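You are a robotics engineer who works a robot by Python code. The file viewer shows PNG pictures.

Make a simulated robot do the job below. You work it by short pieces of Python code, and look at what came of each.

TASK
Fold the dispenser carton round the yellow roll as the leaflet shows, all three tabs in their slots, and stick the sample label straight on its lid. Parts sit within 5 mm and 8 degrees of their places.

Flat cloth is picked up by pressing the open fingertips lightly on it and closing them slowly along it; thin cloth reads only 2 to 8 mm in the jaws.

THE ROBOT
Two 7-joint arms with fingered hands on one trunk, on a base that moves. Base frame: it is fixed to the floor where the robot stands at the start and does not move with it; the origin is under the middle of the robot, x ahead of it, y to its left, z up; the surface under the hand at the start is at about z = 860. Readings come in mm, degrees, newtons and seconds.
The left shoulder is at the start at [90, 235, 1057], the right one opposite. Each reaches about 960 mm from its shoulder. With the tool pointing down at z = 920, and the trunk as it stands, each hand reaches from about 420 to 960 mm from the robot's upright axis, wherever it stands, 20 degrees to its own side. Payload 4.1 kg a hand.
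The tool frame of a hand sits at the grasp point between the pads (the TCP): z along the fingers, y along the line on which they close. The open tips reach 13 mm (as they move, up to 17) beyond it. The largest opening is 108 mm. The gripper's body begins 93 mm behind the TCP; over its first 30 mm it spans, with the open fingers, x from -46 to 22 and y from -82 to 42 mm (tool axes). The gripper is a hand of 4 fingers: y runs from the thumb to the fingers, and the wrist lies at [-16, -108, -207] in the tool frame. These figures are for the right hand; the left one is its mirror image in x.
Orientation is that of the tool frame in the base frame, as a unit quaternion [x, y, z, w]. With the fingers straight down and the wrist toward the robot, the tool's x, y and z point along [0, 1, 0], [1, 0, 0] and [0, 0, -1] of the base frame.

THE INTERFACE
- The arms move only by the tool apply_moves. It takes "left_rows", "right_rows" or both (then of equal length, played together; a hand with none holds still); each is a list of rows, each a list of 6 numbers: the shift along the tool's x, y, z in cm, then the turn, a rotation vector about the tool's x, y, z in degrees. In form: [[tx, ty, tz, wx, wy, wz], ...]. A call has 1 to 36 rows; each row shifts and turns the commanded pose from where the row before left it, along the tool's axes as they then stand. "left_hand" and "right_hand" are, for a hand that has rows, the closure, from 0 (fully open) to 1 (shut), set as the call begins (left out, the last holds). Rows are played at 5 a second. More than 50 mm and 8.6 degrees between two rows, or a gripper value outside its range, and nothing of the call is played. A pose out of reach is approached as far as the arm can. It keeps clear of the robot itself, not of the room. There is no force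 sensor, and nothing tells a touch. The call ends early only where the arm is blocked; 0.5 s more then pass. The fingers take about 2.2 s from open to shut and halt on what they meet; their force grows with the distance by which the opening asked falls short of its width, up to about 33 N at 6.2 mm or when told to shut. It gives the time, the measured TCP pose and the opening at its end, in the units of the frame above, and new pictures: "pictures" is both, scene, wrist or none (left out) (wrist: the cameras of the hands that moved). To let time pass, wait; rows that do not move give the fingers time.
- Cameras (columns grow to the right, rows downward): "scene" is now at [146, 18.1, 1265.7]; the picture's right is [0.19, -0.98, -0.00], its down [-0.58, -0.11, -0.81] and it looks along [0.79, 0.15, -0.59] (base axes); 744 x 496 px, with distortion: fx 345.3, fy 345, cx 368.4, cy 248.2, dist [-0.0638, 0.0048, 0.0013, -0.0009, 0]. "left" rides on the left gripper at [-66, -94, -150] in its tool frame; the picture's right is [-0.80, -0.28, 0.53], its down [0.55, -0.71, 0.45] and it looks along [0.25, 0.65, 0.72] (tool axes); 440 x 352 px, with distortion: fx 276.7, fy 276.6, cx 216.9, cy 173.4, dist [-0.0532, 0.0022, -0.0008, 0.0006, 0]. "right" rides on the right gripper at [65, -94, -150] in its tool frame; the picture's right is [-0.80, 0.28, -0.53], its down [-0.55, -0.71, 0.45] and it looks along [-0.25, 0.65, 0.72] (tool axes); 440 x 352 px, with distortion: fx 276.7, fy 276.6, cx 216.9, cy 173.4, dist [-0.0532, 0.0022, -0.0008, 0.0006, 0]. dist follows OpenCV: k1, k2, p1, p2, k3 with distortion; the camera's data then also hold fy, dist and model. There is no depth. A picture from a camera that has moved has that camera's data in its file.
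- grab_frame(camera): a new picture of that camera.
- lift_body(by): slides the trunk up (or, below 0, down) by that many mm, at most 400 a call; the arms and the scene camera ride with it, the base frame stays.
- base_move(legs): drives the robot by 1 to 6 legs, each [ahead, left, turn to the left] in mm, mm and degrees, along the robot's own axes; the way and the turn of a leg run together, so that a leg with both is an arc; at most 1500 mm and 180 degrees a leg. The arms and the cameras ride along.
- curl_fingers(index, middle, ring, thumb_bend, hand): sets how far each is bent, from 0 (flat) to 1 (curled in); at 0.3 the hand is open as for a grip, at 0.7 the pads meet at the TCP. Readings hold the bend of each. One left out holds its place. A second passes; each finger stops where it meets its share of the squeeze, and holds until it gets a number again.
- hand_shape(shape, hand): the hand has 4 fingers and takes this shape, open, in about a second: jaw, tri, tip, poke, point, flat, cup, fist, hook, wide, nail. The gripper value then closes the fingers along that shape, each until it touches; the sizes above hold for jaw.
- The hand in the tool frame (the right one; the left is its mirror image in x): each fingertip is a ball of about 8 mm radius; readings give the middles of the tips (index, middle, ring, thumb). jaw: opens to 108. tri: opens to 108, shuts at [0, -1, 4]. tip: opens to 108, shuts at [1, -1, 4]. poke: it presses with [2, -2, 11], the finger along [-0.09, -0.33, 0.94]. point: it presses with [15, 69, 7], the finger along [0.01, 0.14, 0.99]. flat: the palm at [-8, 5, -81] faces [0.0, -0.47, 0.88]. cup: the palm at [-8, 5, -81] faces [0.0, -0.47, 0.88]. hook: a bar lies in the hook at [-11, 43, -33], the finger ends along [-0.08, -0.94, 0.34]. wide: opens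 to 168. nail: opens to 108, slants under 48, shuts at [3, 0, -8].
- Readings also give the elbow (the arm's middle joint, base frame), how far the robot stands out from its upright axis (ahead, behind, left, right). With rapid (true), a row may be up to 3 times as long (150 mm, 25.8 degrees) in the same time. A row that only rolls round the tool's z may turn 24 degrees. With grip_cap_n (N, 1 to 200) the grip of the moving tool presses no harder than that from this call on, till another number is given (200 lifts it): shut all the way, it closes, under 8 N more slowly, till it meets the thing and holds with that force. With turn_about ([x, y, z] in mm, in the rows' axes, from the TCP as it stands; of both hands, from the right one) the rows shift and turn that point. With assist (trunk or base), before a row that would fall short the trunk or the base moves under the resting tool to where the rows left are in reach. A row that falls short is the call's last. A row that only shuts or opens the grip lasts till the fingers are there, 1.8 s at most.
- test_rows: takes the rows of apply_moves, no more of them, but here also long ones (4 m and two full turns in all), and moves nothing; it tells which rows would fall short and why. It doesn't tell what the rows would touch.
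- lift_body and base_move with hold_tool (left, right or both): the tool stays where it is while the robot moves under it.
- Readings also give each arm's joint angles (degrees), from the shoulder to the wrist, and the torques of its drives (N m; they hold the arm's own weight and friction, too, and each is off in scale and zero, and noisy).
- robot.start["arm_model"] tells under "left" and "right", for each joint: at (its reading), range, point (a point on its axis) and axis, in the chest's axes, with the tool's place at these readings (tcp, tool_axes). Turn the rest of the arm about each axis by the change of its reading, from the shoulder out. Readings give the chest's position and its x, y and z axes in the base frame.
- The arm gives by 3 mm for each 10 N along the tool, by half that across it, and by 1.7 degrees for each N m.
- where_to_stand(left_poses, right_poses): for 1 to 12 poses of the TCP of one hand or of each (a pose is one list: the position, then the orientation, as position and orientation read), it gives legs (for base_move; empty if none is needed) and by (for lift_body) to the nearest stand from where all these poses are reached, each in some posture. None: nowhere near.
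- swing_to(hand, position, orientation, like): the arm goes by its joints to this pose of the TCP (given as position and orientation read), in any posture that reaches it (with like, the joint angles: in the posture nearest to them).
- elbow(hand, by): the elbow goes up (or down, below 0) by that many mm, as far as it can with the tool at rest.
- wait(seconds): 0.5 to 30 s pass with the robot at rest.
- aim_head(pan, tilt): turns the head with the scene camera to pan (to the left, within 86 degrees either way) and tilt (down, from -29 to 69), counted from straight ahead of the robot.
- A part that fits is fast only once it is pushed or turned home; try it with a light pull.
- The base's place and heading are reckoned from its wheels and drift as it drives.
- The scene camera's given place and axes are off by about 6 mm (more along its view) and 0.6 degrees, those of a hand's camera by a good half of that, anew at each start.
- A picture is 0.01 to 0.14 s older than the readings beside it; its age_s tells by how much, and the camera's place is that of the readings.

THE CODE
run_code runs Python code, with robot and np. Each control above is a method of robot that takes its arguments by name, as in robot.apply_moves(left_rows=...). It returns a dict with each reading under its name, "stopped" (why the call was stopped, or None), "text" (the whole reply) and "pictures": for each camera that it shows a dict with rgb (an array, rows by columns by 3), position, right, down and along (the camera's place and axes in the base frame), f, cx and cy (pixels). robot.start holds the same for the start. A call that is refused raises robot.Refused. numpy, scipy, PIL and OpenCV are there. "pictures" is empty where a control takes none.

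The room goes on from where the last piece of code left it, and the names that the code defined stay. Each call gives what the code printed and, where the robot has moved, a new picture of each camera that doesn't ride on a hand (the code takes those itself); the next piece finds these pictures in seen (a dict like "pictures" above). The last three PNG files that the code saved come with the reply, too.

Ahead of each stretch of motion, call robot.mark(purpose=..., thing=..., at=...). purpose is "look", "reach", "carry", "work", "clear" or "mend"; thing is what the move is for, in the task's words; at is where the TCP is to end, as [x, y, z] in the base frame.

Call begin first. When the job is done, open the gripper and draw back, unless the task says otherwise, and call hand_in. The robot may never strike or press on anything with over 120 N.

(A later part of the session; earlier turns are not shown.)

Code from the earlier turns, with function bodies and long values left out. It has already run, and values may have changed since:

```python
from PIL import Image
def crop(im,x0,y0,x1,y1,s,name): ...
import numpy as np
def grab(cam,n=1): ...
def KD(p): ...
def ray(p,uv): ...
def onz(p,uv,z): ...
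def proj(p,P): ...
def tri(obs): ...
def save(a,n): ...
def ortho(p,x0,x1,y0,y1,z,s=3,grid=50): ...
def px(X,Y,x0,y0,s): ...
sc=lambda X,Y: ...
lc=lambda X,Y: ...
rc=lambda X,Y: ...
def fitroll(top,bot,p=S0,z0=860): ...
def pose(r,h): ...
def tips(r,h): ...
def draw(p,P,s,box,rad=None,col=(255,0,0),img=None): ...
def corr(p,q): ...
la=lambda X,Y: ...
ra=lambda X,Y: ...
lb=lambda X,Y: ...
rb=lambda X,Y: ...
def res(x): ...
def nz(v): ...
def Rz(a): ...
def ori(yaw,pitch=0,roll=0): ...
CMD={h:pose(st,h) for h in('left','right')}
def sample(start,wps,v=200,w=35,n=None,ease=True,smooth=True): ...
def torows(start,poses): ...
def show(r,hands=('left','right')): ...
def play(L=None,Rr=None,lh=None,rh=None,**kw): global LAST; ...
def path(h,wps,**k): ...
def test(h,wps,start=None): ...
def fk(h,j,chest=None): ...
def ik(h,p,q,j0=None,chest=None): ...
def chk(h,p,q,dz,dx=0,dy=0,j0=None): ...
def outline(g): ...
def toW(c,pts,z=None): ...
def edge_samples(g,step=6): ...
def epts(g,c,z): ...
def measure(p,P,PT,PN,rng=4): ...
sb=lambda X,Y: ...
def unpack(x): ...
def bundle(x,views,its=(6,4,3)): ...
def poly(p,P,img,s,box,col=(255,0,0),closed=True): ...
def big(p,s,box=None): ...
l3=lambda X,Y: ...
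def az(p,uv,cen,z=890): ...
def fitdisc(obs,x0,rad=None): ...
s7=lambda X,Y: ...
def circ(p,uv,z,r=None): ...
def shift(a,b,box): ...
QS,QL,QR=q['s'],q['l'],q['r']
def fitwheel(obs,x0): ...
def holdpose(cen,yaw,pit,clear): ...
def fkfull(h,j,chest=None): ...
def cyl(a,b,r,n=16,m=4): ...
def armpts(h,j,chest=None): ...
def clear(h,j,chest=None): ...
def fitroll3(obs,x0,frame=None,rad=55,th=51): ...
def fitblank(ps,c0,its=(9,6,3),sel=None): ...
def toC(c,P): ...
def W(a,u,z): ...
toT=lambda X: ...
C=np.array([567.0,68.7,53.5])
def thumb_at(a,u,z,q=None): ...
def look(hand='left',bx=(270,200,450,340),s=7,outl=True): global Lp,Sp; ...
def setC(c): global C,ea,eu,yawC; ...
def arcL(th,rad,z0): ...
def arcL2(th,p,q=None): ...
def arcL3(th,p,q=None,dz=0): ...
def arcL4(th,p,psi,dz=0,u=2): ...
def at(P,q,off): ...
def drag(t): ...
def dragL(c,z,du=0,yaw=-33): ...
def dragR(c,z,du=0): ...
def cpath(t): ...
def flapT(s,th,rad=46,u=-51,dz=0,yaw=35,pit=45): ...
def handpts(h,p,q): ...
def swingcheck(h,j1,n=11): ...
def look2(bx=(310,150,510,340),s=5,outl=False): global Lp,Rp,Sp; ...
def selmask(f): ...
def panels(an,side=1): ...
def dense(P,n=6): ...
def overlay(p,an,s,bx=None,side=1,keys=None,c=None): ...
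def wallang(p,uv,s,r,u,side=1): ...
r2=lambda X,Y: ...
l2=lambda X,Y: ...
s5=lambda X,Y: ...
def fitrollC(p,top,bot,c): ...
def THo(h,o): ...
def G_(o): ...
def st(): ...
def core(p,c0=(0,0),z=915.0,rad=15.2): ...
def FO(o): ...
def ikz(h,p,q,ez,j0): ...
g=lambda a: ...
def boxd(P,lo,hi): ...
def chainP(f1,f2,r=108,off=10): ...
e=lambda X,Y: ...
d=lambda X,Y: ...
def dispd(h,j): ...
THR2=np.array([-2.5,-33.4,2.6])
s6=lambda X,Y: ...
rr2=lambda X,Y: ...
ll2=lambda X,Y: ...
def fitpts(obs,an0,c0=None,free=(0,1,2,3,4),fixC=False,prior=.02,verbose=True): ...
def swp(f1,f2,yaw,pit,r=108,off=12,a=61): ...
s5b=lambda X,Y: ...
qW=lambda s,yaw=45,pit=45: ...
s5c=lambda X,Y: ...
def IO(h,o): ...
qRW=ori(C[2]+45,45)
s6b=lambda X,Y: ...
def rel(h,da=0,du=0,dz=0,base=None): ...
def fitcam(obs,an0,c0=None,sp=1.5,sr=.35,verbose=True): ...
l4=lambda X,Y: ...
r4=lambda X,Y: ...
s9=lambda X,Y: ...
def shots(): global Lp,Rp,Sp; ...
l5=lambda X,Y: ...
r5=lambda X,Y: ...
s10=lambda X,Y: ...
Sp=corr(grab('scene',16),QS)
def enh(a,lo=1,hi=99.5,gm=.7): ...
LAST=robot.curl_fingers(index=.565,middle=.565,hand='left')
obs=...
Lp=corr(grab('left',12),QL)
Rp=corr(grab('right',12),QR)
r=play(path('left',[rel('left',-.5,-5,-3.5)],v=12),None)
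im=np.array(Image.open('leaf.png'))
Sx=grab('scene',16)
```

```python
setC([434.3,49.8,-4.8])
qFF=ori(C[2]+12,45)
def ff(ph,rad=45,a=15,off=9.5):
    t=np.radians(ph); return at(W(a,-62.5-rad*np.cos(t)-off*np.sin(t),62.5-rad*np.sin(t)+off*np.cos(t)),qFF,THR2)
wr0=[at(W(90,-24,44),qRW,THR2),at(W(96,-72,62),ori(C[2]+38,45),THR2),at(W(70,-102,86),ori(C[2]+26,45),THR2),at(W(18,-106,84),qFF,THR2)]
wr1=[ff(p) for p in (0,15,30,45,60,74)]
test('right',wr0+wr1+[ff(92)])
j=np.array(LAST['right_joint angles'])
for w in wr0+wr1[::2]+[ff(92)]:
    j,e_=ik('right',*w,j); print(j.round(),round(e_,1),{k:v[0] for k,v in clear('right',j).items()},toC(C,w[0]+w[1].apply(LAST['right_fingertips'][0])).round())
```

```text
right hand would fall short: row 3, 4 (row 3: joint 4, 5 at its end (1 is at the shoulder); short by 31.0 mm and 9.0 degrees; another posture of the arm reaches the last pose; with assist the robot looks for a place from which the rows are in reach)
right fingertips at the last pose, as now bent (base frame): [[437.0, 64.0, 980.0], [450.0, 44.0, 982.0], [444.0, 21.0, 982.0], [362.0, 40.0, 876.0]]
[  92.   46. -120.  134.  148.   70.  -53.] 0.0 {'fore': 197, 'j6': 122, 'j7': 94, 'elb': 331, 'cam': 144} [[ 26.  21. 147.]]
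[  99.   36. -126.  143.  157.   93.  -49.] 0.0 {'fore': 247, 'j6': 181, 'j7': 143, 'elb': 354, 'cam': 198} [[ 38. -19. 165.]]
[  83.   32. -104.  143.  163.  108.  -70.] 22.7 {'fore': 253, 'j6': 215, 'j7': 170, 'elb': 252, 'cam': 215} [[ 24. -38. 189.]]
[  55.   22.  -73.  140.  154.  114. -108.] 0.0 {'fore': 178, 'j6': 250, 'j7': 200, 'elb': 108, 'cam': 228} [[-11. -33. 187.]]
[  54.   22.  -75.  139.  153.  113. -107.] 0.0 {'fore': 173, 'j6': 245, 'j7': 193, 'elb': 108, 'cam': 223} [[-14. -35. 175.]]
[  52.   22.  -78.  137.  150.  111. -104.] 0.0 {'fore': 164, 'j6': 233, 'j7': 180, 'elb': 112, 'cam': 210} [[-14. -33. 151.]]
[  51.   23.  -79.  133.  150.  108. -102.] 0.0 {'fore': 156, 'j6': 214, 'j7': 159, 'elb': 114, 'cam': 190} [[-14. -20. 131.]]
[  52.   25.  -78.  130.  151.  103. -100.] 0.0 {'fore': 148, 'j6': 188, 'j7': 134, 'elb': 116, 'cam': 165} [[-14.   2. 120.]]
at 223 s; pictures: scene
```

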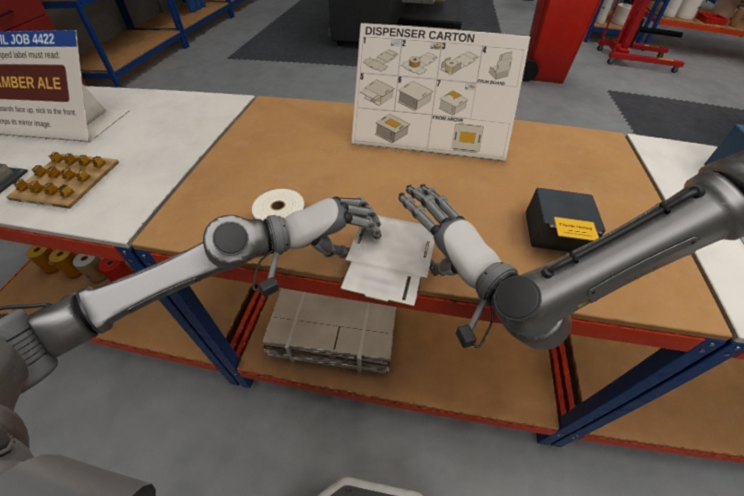

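```python
oL108=np.array([7.,-61,2])
qFF=ori(C[2]-12,42)
def ff(ph,rad=45,a=-22,off=9.5,q=None):
    t=np.radians(ph); return at(W(a,-62.5-rad*np.cos(t)-off*np.sin(t),62.5-rad*np.sin(t)+off*np.cos(t)),q or qFF,oL108)
pl,ql=CMD['left']
wl0=[rel('left',-14,-8,24),at(W(-112,-70,66),ori(C[2]-40,42),oL108),at(W(-75,-104,88),ori(C[2]-26,42),oL108),at(W(-24,-106,84),qFF,oL108)]
wl1=[ff(p) for p in (0,15,30,45,60,74)]
test('left',wl0+wl1+[ff(92)])
j=np.array(LAST['left_joint angles'])
for w in path('left',wl0,v=100)[::2]+wl1[::2]+[ff(92)]:
    j,e_=ik('left',*w,j); print(j.round(),round(e_,1),{k:v for k,v in clear('left',j).items()},toC(C,w[0]+w[1].apply([[-9,61,4],oL108])).round().tolist())
```

```text
every row is in reach
left fingertips at the last pose, as now bent (base frame): [[424.0, 44.0, 936.0], [431.0, 58.0, 936.0], [436.0, 77.0, 944.0], [386.0, 67.0, 898.0]]
[ 20.  54. -38. 107. -72.  16. 125.] 0.0 {'fore': (61, 96), 'j6': (38, 58), 'j7': (83, 77), 'elb': (265, 376), 'cam': (120, 165)} [[-18.0, 16.0, 96.0], [-100.0, -32.0, 18.0]]
[ 20.  60. -34. 114. -92.  14. 151.] 0.0 {'fore': (114, 130), 'j6': (92, 96), 'j7': (118, 113), 'elb': (288, 404), 'cam': (159, 195)} [[-35.0, 2.0, 129.0], [-112.0, -52.0, 50.0]]
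[   6.   37.   -5.  128. -124.   43.  171.] 0.0 {'fore': (179, 190), 'j6': (162, 170), 'j7': (160, 170), 'elb': (314, 402), 'cam': (206, 251)} [[-37.0, -19.0, 157.0], [-102.0, -86.0, 77.0]]
[   2.   11.    0.  140. -148.   63.  171.] 0.0 {'fore': (215, 242), 'j6': (205, 223), 'j7': (188, 222), 'elb': (336, 408), 'cam': (231, 303)} [[-13.0, -26.0, 168.0], [-63.0, -105.0, 88.0]]
[  -8.  -19.   -1.  142. -163.   63.  149.] 0.0 {'fore': (226, 276), 'j6': (208, 252), 'j7': (193, 254), 'elb': (393, 487), 'cam': (229, 336)} [[11.0, -19.0, 164.0], [-24.0, -106.0, 84.0]]
[ -10.  -18.   -2.  141. -162.   60.  148.] 0.0 {'fore': (220, 276), 'j6': (202, 250), 'j7': (185, 251), 'elb': (405, 498), 'cam': (222, 334)} [[13.0, -21.0, 152.0], [-22.0, -108.0, 72.0]]
[ -12.  -16.   -3.  138. -161.   55.  148.] 0.0 {'fore': (206, 271), 'j6': (187, 243), 'j7': (168, 240), 'elb': (421, 511), 'cam': (207, 328)} [[13.0, -20.0, 128.0], [-22.0, -106.0, 48.0]]
[ -12.  -15.   -3.  134. -159.   51.  148.] 0.0 {'fore': (186, 258), 'j6': (166, 226), 'j7': (145, 224), 'elb': (421, 508), 'cam': (185, 315)} [[13.0, -7.0, 108.0], [-22.0, -93.0, 28.0]]
[  -9.  -15.   -2.  129. -159.   49.  147.] 0.0 {'fore': (162, 237), 'j6': (141, 203), 'j7': (121, 204), 'elb': (404, 490), 'cam': (160, 298)} [[13.0, 16.0, 97.0], [-22.0, -70.0, 17.0]]
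at 223 s; pictures: scene
```

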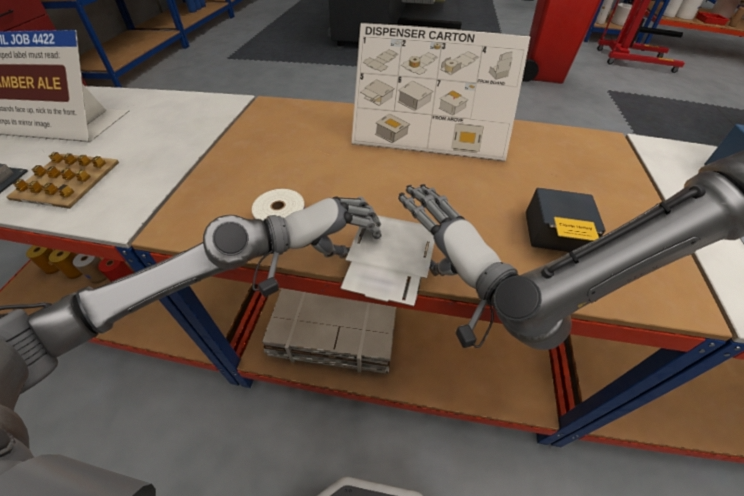

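```python
print(toC(C,CMD['right'][0]+CMD['right'][1].apply([[9.3,33,4],[-8.9,33,4],[-27,33,0],THR2])).round(1))
wr=[rel('right',10,8,-2),rel('right',12,10,-23)]
robot.mark(purpose='reach',thing='lid of the carton, to hold it',at=list(wr[-1][0]))
r=play(None,path('right',wr,v=20),rh=G_(50)); st()
qFF=ori(C[2]-12,42)
wl0=[rel('left',-16,-8,30),at(W(-114,-70,68),ori(C[2]-42,40),oL108),at(W(-80,-104,88),ori(C[2]-28,40),oL108),at(W(-32,-106,84),qFF,oL108)]
Lb=path('left',wl0,v=90); Lc=sample(Lb[-1],[ff(p,a=-30) for p in (0,15,30,45,60,74,92)],v=45)
print(len(Lb),len(Lc)); print(robot.test_rows(left_rows=torows(CMD['left'],Lb+Lc))['text'][:400])
```

```text
[[ 27.7  12.2  90. ]
 [ 40.5  25.2  90. ]
 [ 55.2  36.   92.8]
 [ 70.1 -13.1  44. ]]
right [439.3 -13.3 909.3] err [0.  2.4 3. ] [ 0.4 -0.5  0.1] open 49.6 jaw j [89.7, 43.8, -120.1, 129.1, 145.7, 69.4, -51.0] elb [313.8, -377.1, 1250.1]
left tipsC [[-32.0, 1.8, 73.1], [-41.3, 12.2, 73.5], [-53.7, 30.2, 81.7], [-72.9, -16.4, 35.6]]
right tipsC [[37.9, 21.6, 69.5], [50.5, 36.4, 70.6], [66.9, 45.6, 69.7], [78.9, -1.7, 25.0]]
10 11
every row is in reach
left fingertips at the last pose, as now bent (base frame): [[425.0, 51.0, 936.0], [429.0, 64.0, 936.0], [437.0, 85.0, 944.0], [387.0, 75.0, 898.0]]
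at 226 s; pictures: scene
```

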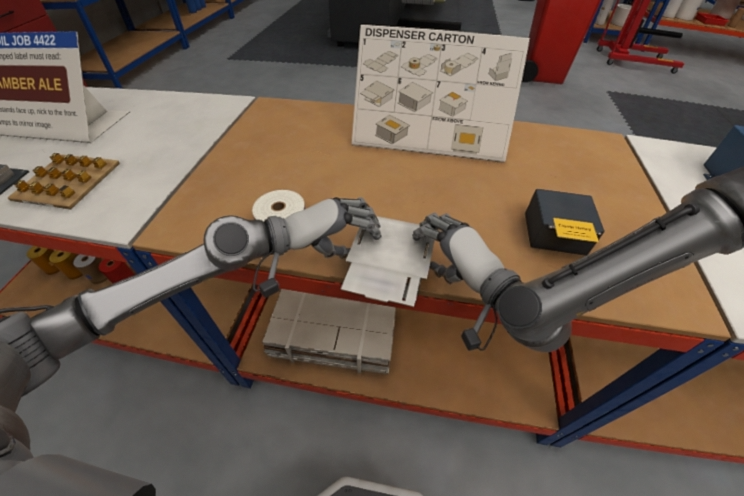

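```python
Lc=sample(Lb[-1],[ff(p,a=-30) for p in (0,15,30,45,60,72)],v=45)
robot.mark(purpose='reach',thing='front flap of the carton',at=list(Lb[-1][0]))
r=play(Lb,path('right',[rel('right',0,0,-3)],n=2),lh=0.0); st()
if not r['stopped']:
    robot.mark(purpose='work',thing='front flap of the carton',at=list(Lc[-1][0]))
    r=play(Lc,None); st()
look2(bx=(330,200,470,320),s=8)
```

```text
left [371.   70.4 989.4] err [-0.4 -0.7  3.3] [0.2 0.1 0.1] open 105.4 jaw j [56.7, 52.2, -97.5, 142.6, -31.8, -89.1, 100.5] elb [231.5, 478.1, 1090.5]
right [439.2 -13.8 908.9] err [-0.1  1.9  5.6] [ 0.6 -1.1  0. ] open 51.4 jaw j [89.3, 43.9, -120.1, 129.2, 145.0, 69.9, -51.1] elb [314.2, -378.6, 1244.9]
left tipsC [[3.7, -21.6, 165.1], [-14.7, -16.3, 167.8], [-31.3, -14.4, 171.5], [-31.7, -106.8, 87.6]]
right tipsC [[38.5, 21.3, 69.3], [50.1, 34.9, 70.9], [65.9, 46.8, 72.7], [79.7, -1.8, 23.3]]
left [388.1  66.4 927.4] err [-3.7 -1.   2.7] [0.1 0.4 0.2] open 107.9 jaw j [52.9, 50.1, -99.1, 132.6, -36.6, -83.0, 105.2] elb [221.0, 472.5, 1060.7]
left tipsC [[6.0, -4.0, 102.9], [-12.4, 1.3, 105.6], [-29.1, 3.1, 109.3], [-29.6, -92.1, 24.2]]
right tipsC [[38.2, 22.8, 68.9], [50.8, 36.1, 71.6], [65.3, 46.9, 73.1], [79.2, -1.7, 23.7]]
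at 231 s; pictures: scene, l.png, a.png
```

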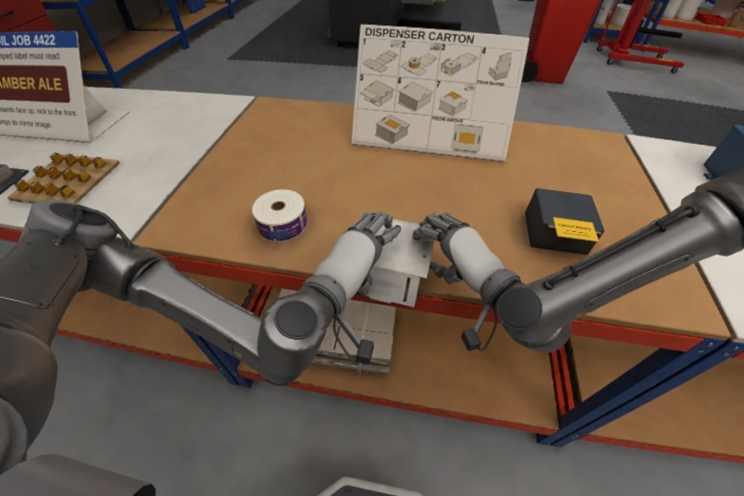

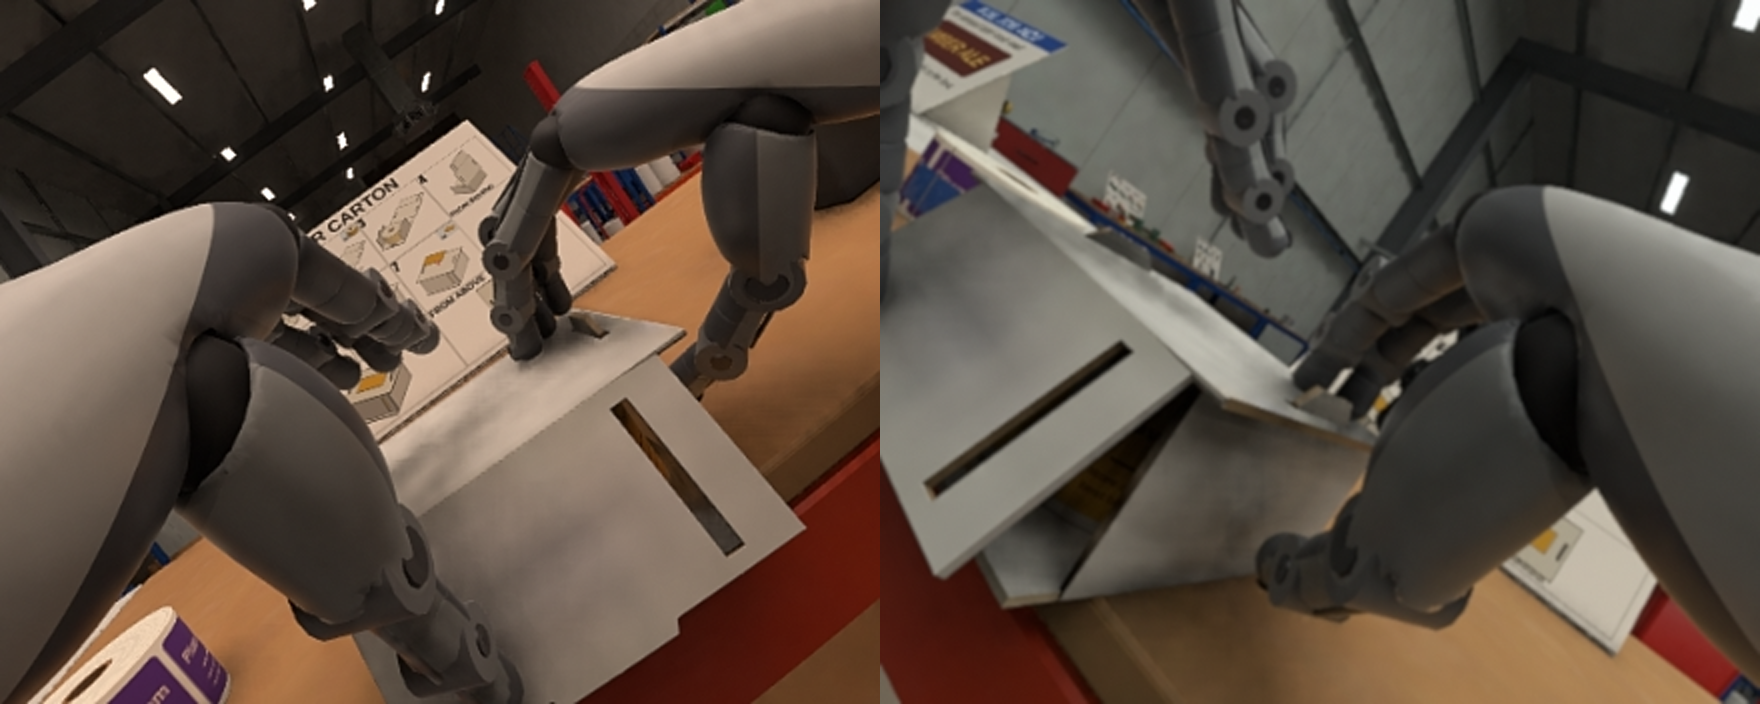

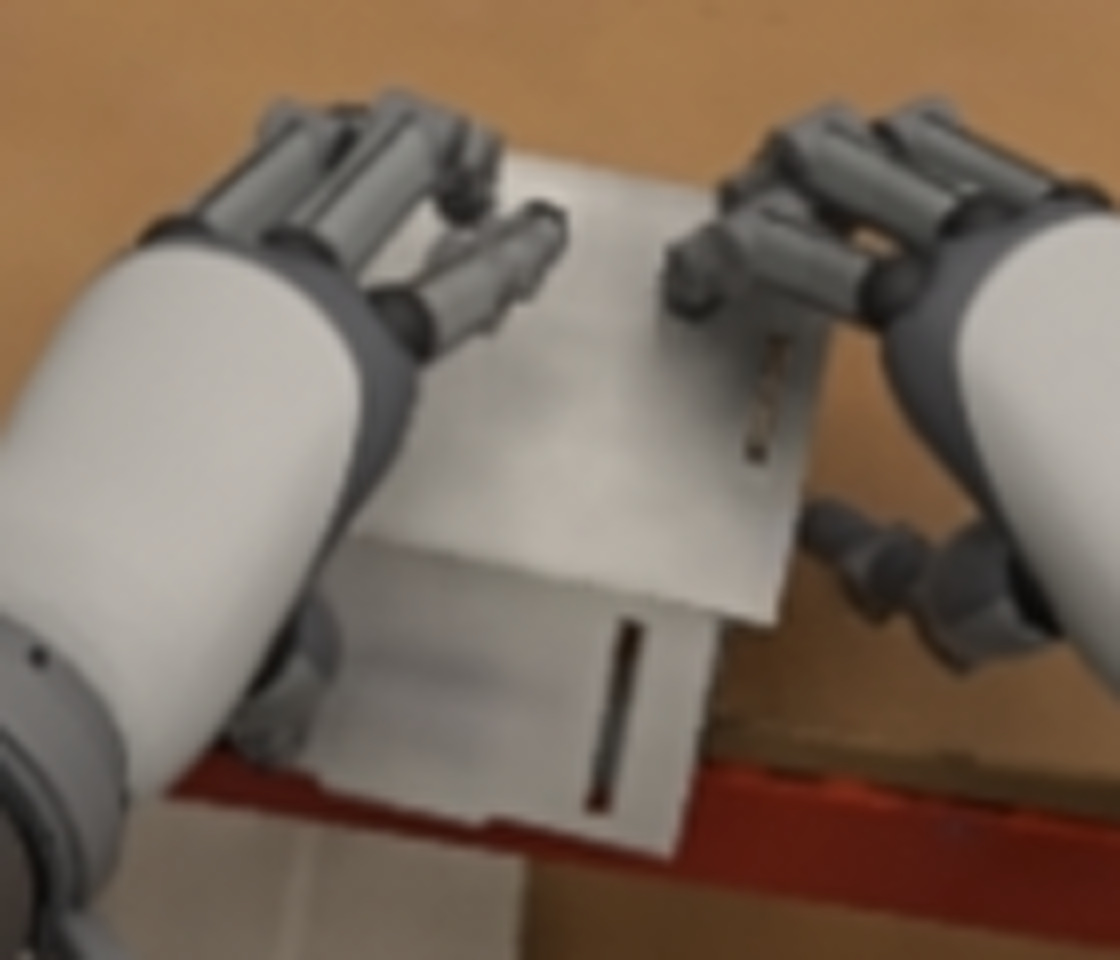

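```python
s8=lambda X,Y:np.array([330+X/8-.5,200+Y/8-.5])
obs=[(Lp,ll2(805,527),'front',2,-1),(Lp,ll2(684,330),'lid',2,-1),(Lp,ll2(679,634),'front',4,-1),(Lp,ll2(657,352),'front',1,-1),
 (Rp,rr2(1005,600),'base',1,1),(Rp,rr2(938,572),'front',2,-1),(Rp,rr2(1224,401),'lid',2,-1),(Rp,rr2(1193,375),'front',1,-1),(Rp,rr2(1062,597),'R',0,-1),
 (Sp,s8(777,625),'lid',2,-1),(Sp,s8(672,860),'front',2,-1),(Sp,s8(482,826),'front',4,-1)]
c,an,cp=fitcam(obs,(89.3,89.3,90,90,60)); setC(c); st()
```

```text
C [436.3  49.   -6. ] an [ 89.3 151.1  88.4  91.1  62.7] +- [50.   17.36  0.84  1.02  0.85] res px [0.9 0.5 1.8 0.5 0.8 0.3 1.8 0.4 1.3 0.2 0.  0.2]
left tipsC [[5.5, -6.0, 102.9], [-13.1, -1.1, 105.6], [-29.8, 0.4, 109.3], [-28.4, -94.8, 24.2]]
right tipsC [[37.1, 21.5, 68.9], [49.4, 35.0, 71.6], [63.7, 46.1, 73.1], [78.6, -2.2, 23.7]]
at 231 s; pictures: none, as the robot has not moved
```

```python
r=play(path('left',[rel('left',0,8,-3.5),rel('left',0,17,-5.5)],v=18),None); st()
Lp=corr(grab('left',8),QL);Rp=corr(grab('right',8),QR);Sp=corr(grab('scene',6),QS)
save(g(big(Lp,6,(200,150,440,352))),'l.png'); save(g(big(Rp,6,(0,130,240,330))),'r.png'); save(big(Sp,8,(330,200,470,320)),'a.png')
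```

```text
left [403.4  65.1 923.6] err [-5.3 -0.6  4.4] [0.2 0.6 0.2] open 103.9 jaw j [54.0, 50.3, -98.8, 130.2, -35.3, -80.8, 106.6] elb [226.4, 471.6, 1071.1]
left tipsC [[4.8, 10.1, 98.9], [-13.2, 14.4, 101.6], [-29.9, 16.0, 105.3], [-29.5, -79.0, 20.9]]
right tipsC [[37.5, 20.2, 69.9], [49.6, 34.7, 70.4], [63.7, 46.4, 73.4], [78.4, -1.8, 23.9]]
at 232 s; pictures: scene, l.png, r.png, a.png
```

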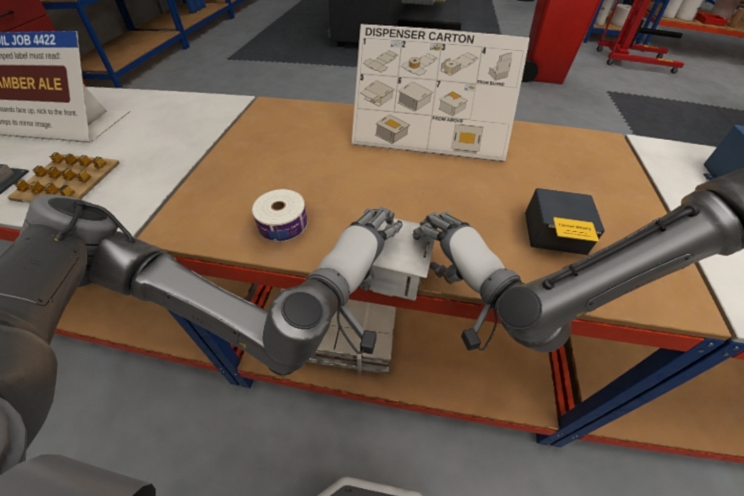

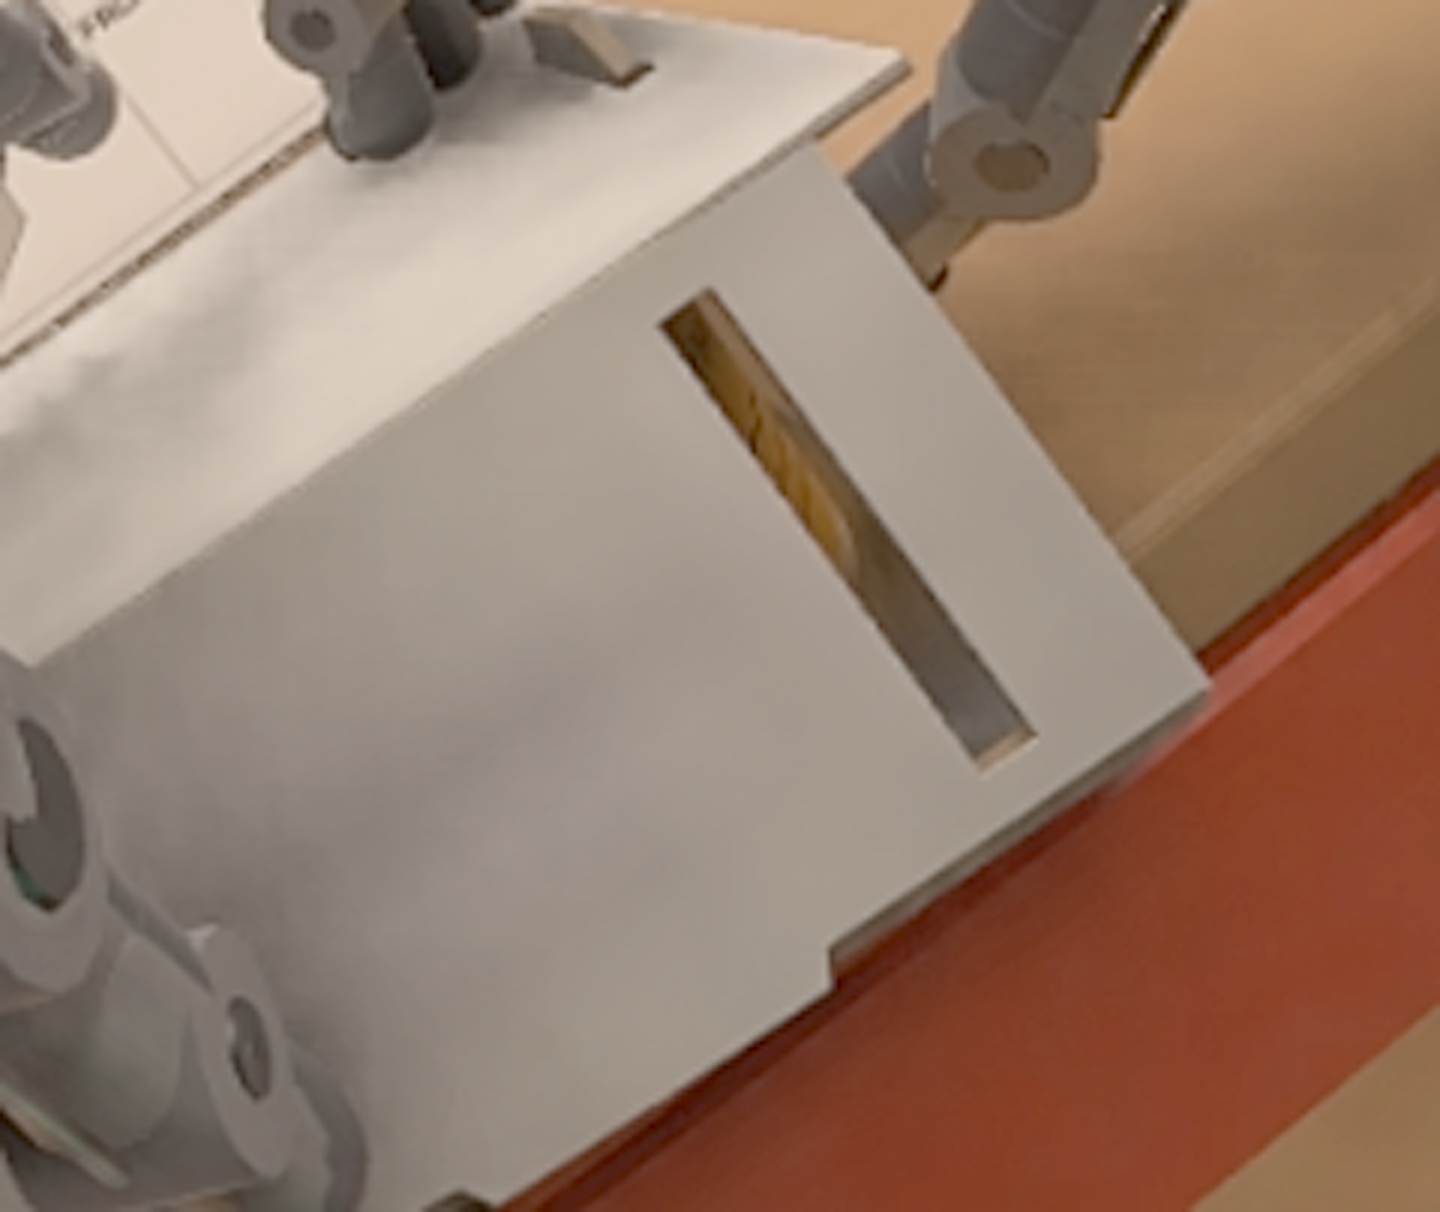

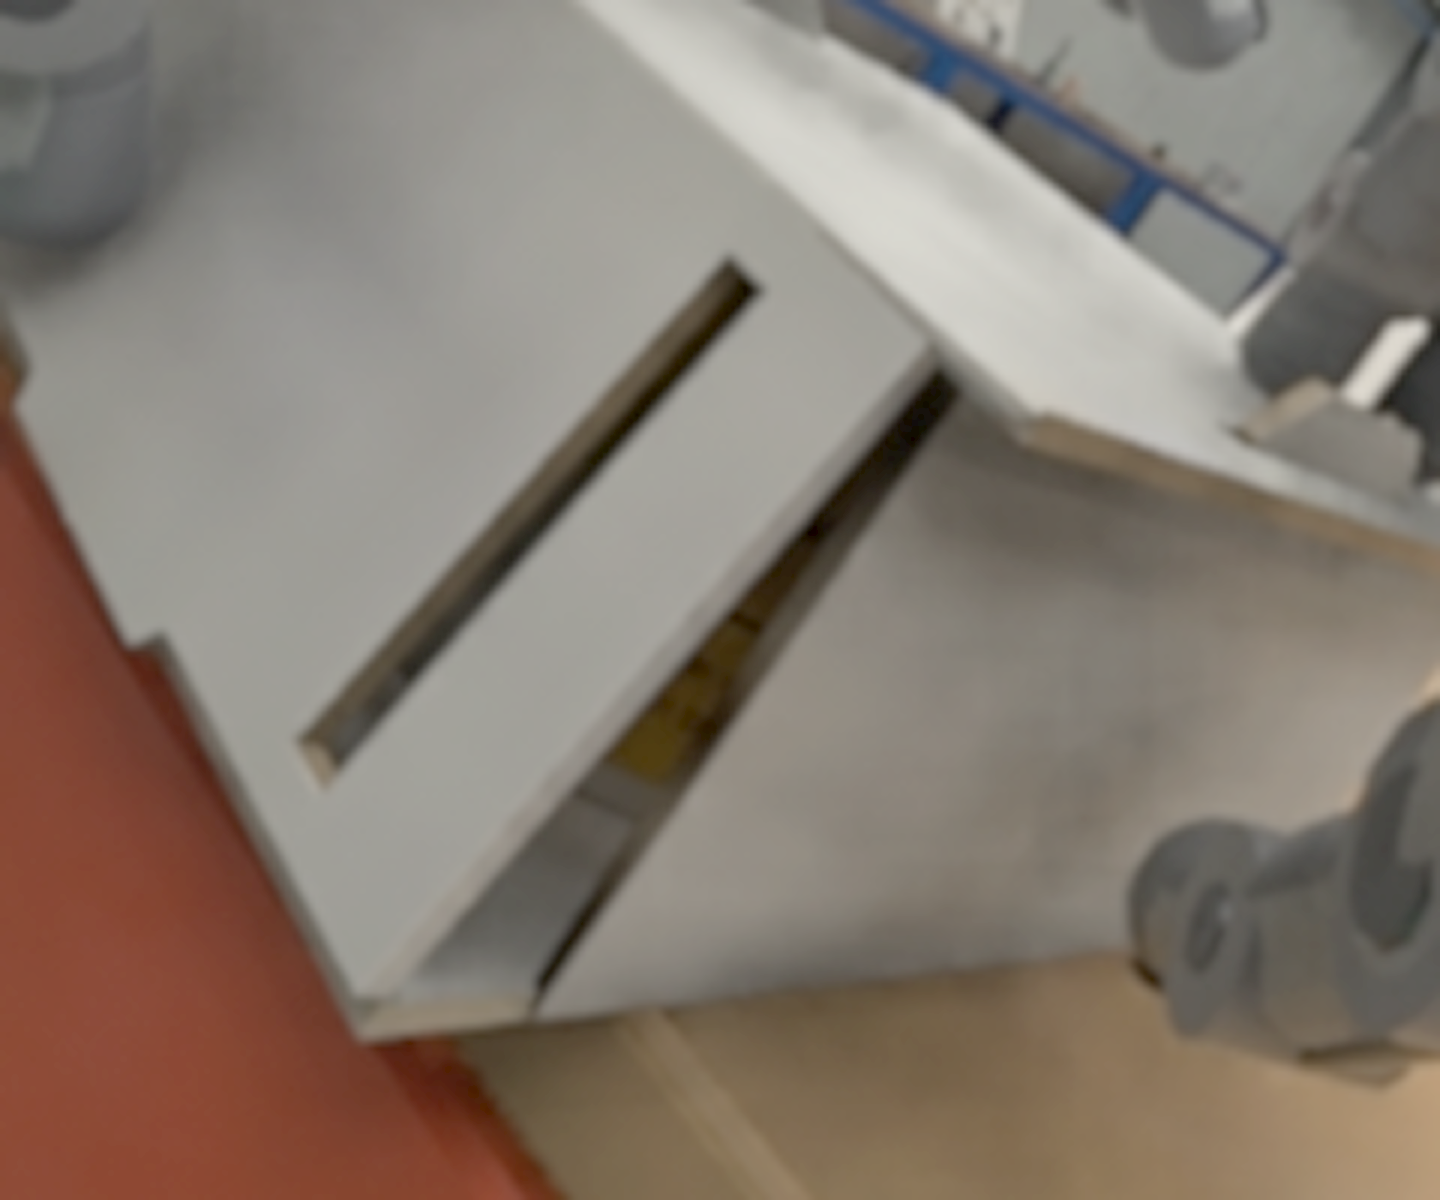

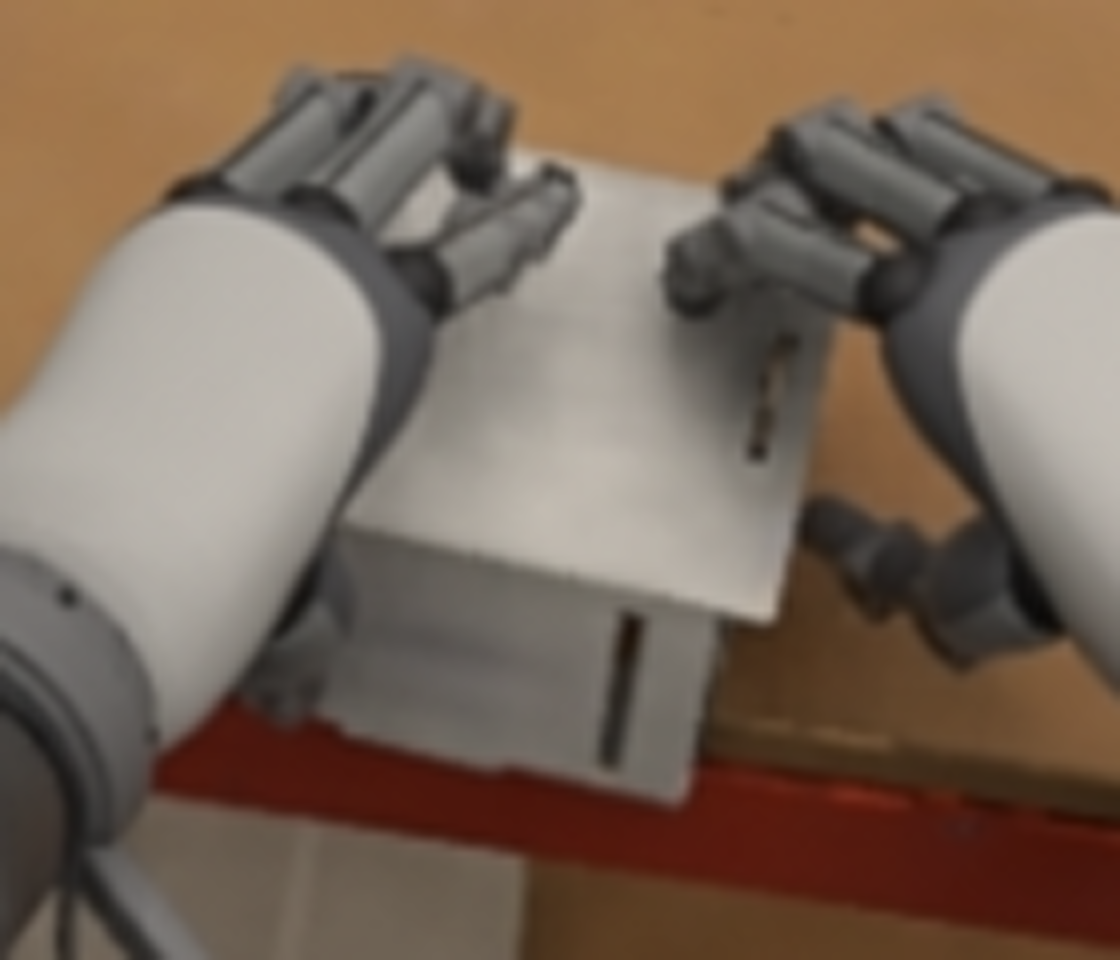

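```python
import inspect
shots()
```

```text
at 232 s; pictures: l.png, r.png, a.png
```

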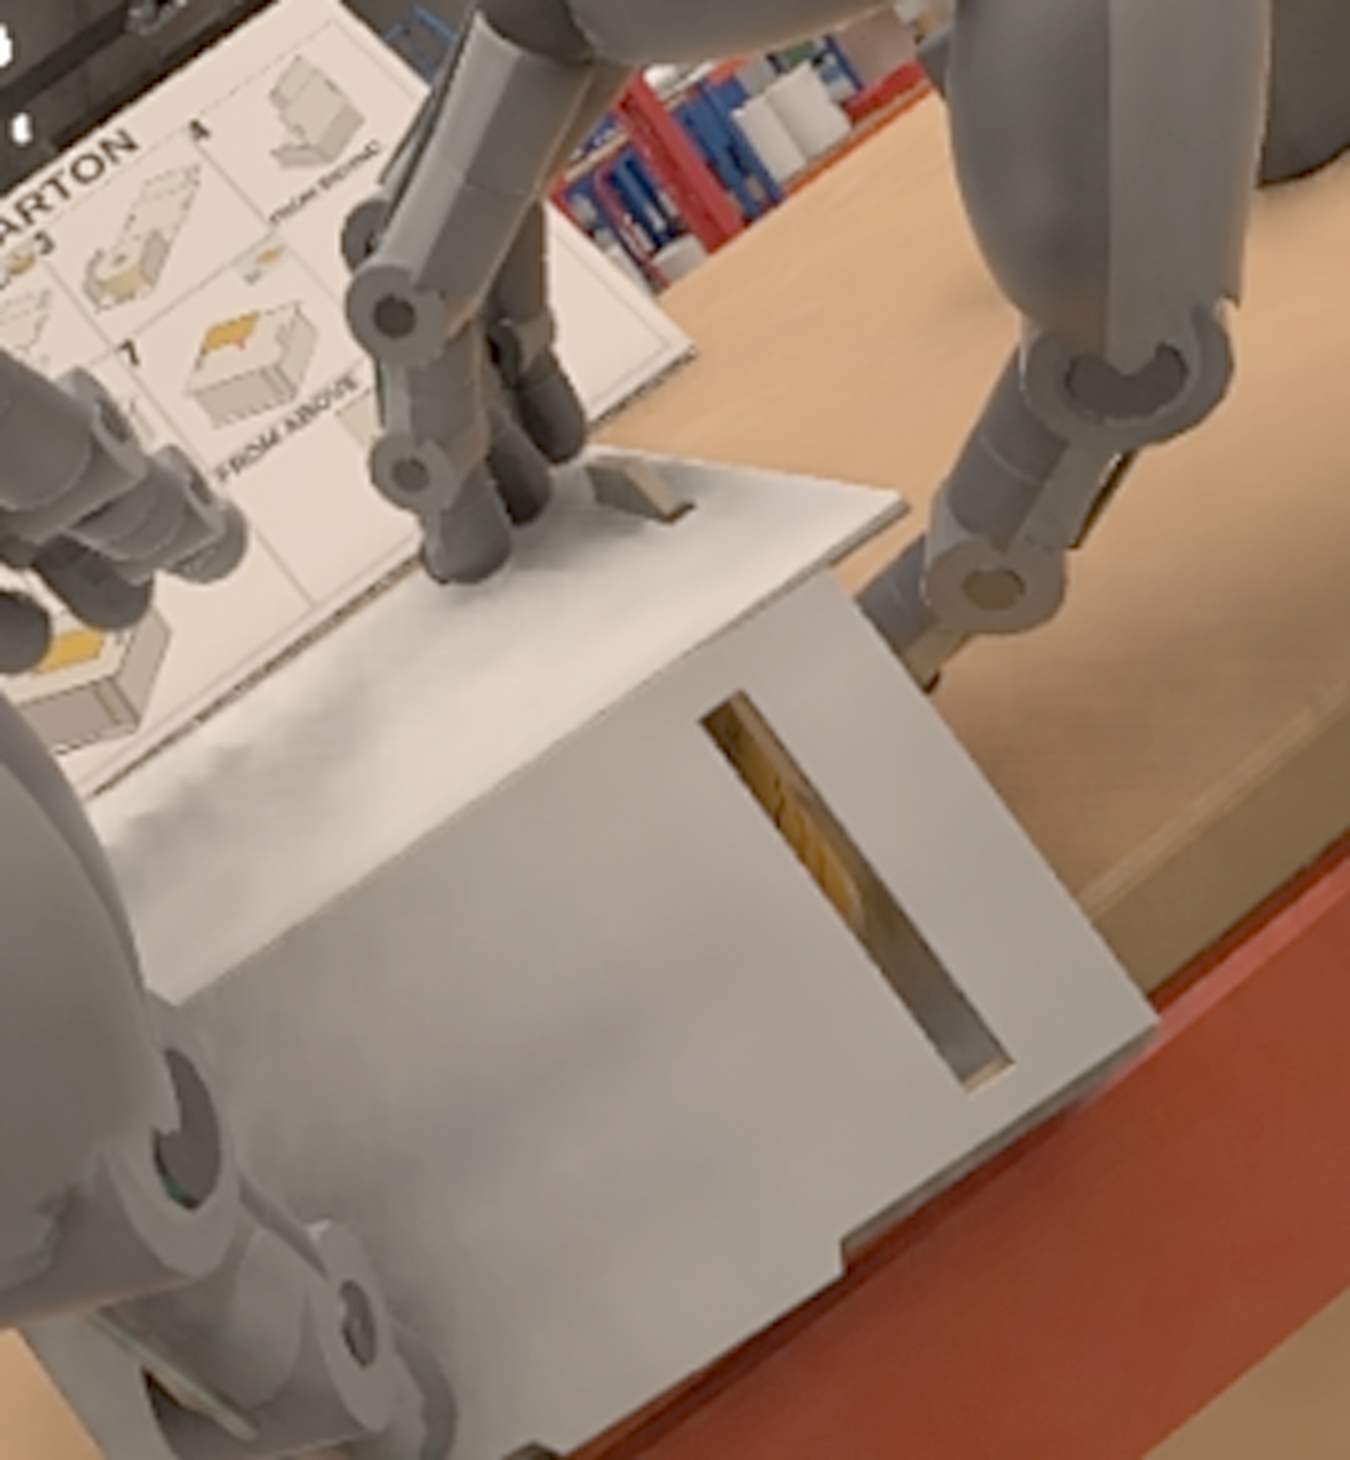

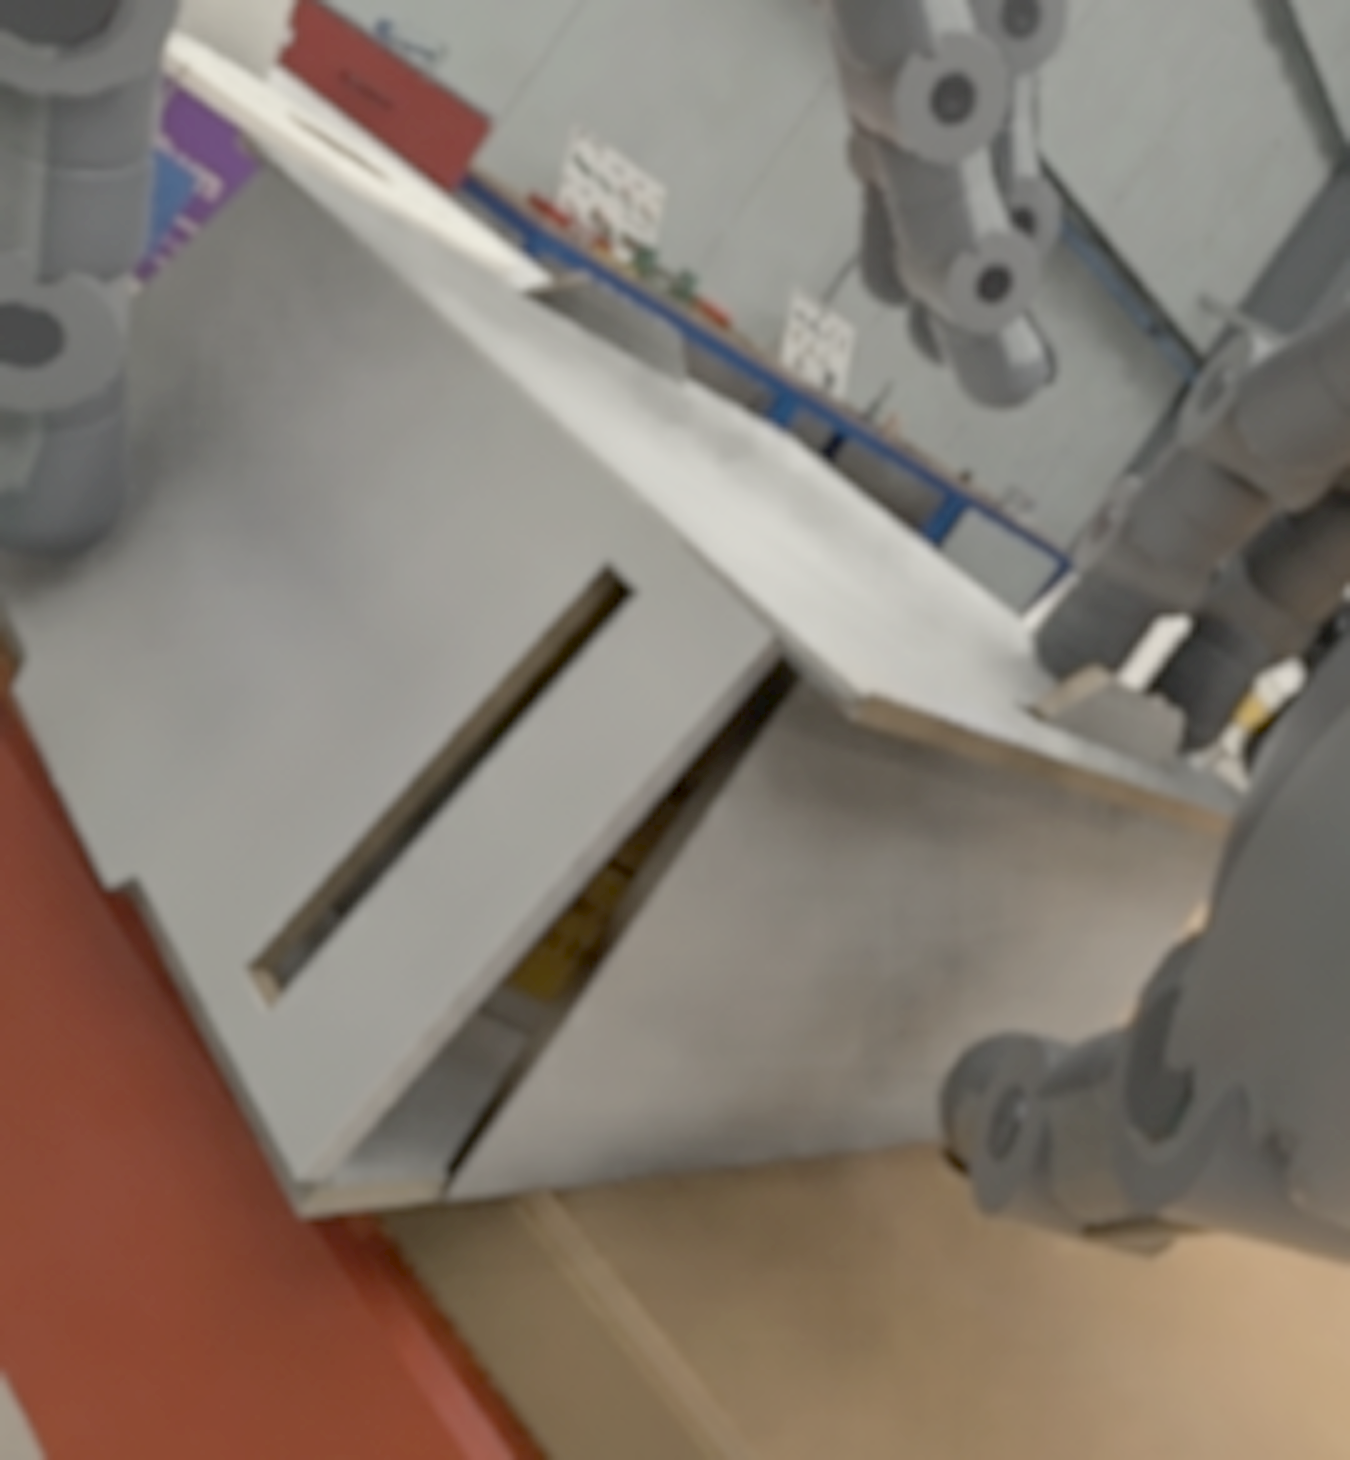

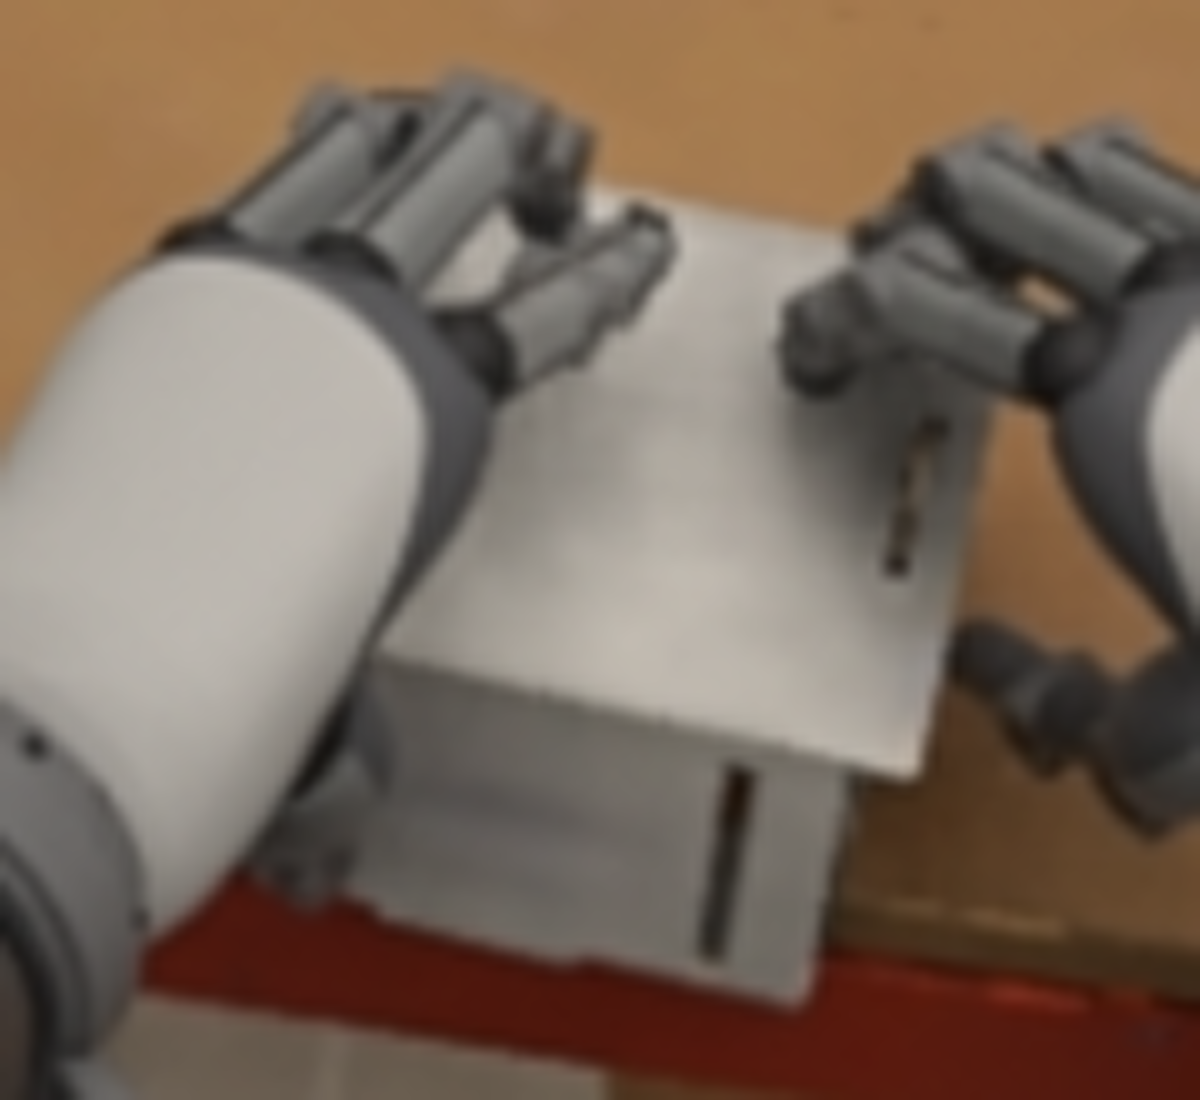

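```python
Lp0,Rp0,Sp0=Lp,Rp,Sp
print([ (pose(LAST,h)[0]-CMD[h][0]).round(1) for h in ('left','right')], LAST['left_joint_torques'] if 'left_joint_torques' in LAST else [k for k in LAST])
st()
w1=rel('left',0,1,4); w2=rel('left',0,3,6)
robot.mark(purpose='work',thing='front flap tab into its slot',at=list(w2[0]))
r=play(L=path('left',[w1,w2],n=5))
st(); shots()
```

```text
[array([-5.3, -0.6,  4.4]), array([0.4, 2.5, 6.2])] ['stopped', 'text', 'time_s', 'left_position', 'left_orientation', 'left_opening', 'left_shape', 'left_bend', 'left_fingertips', 'left_joint angles', 'left_joint torques', 'left_elbow', 'right_position', 'right_orientation', 'right_opening', 'right_shape', 'right_bend', 'right_fingertips', 'right_joint angles', 'right_joint torques', 'right_elbow', "left joints allow a turn about the tool's z of", 'trunk travel left (down, up)', 'robot x, y, heading', 'stands out', 'chest position', 'chest axes', 'head pan, tilt', 'pictures']
left tipsC [[4.8, 10.1, 98.9], [-13.2, 14.4, 101.6], [-29.9, 16.0, 105.3], [-29.5, -79.0, 20.9]]
right tipsC [[37.5, 20.2, 69.9], [49.6, 34.7, 70.4], [63.7, 46.4, 73.4], [78.4, -1.8, 23.9]]
left [407.3  65.7 925.8] err [-4.4  0.3  0.6] [0.3 0.5 0.1] open 101.7 jaw j [54.5, 50.4, -98.3, 130.4, -34.4, -80.5, 106.2] elb [226.9, 470.8, 1074.2]
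left tipsC [[3.9, 13.9, 102.2], [-14.0, 18.2, 103.8], [-30.7, 19.8, 107.6], [-30.7, -75.0, 23.1]]
right tipsC [[37.7, 21.6, 72.4], [51.0, 35.1, 72.0], [65.2, 46.7, 75.0], [79.7, -1.5, 25.5]]
at 234 s; pictures: scene, l.png, r.png, a.png
```

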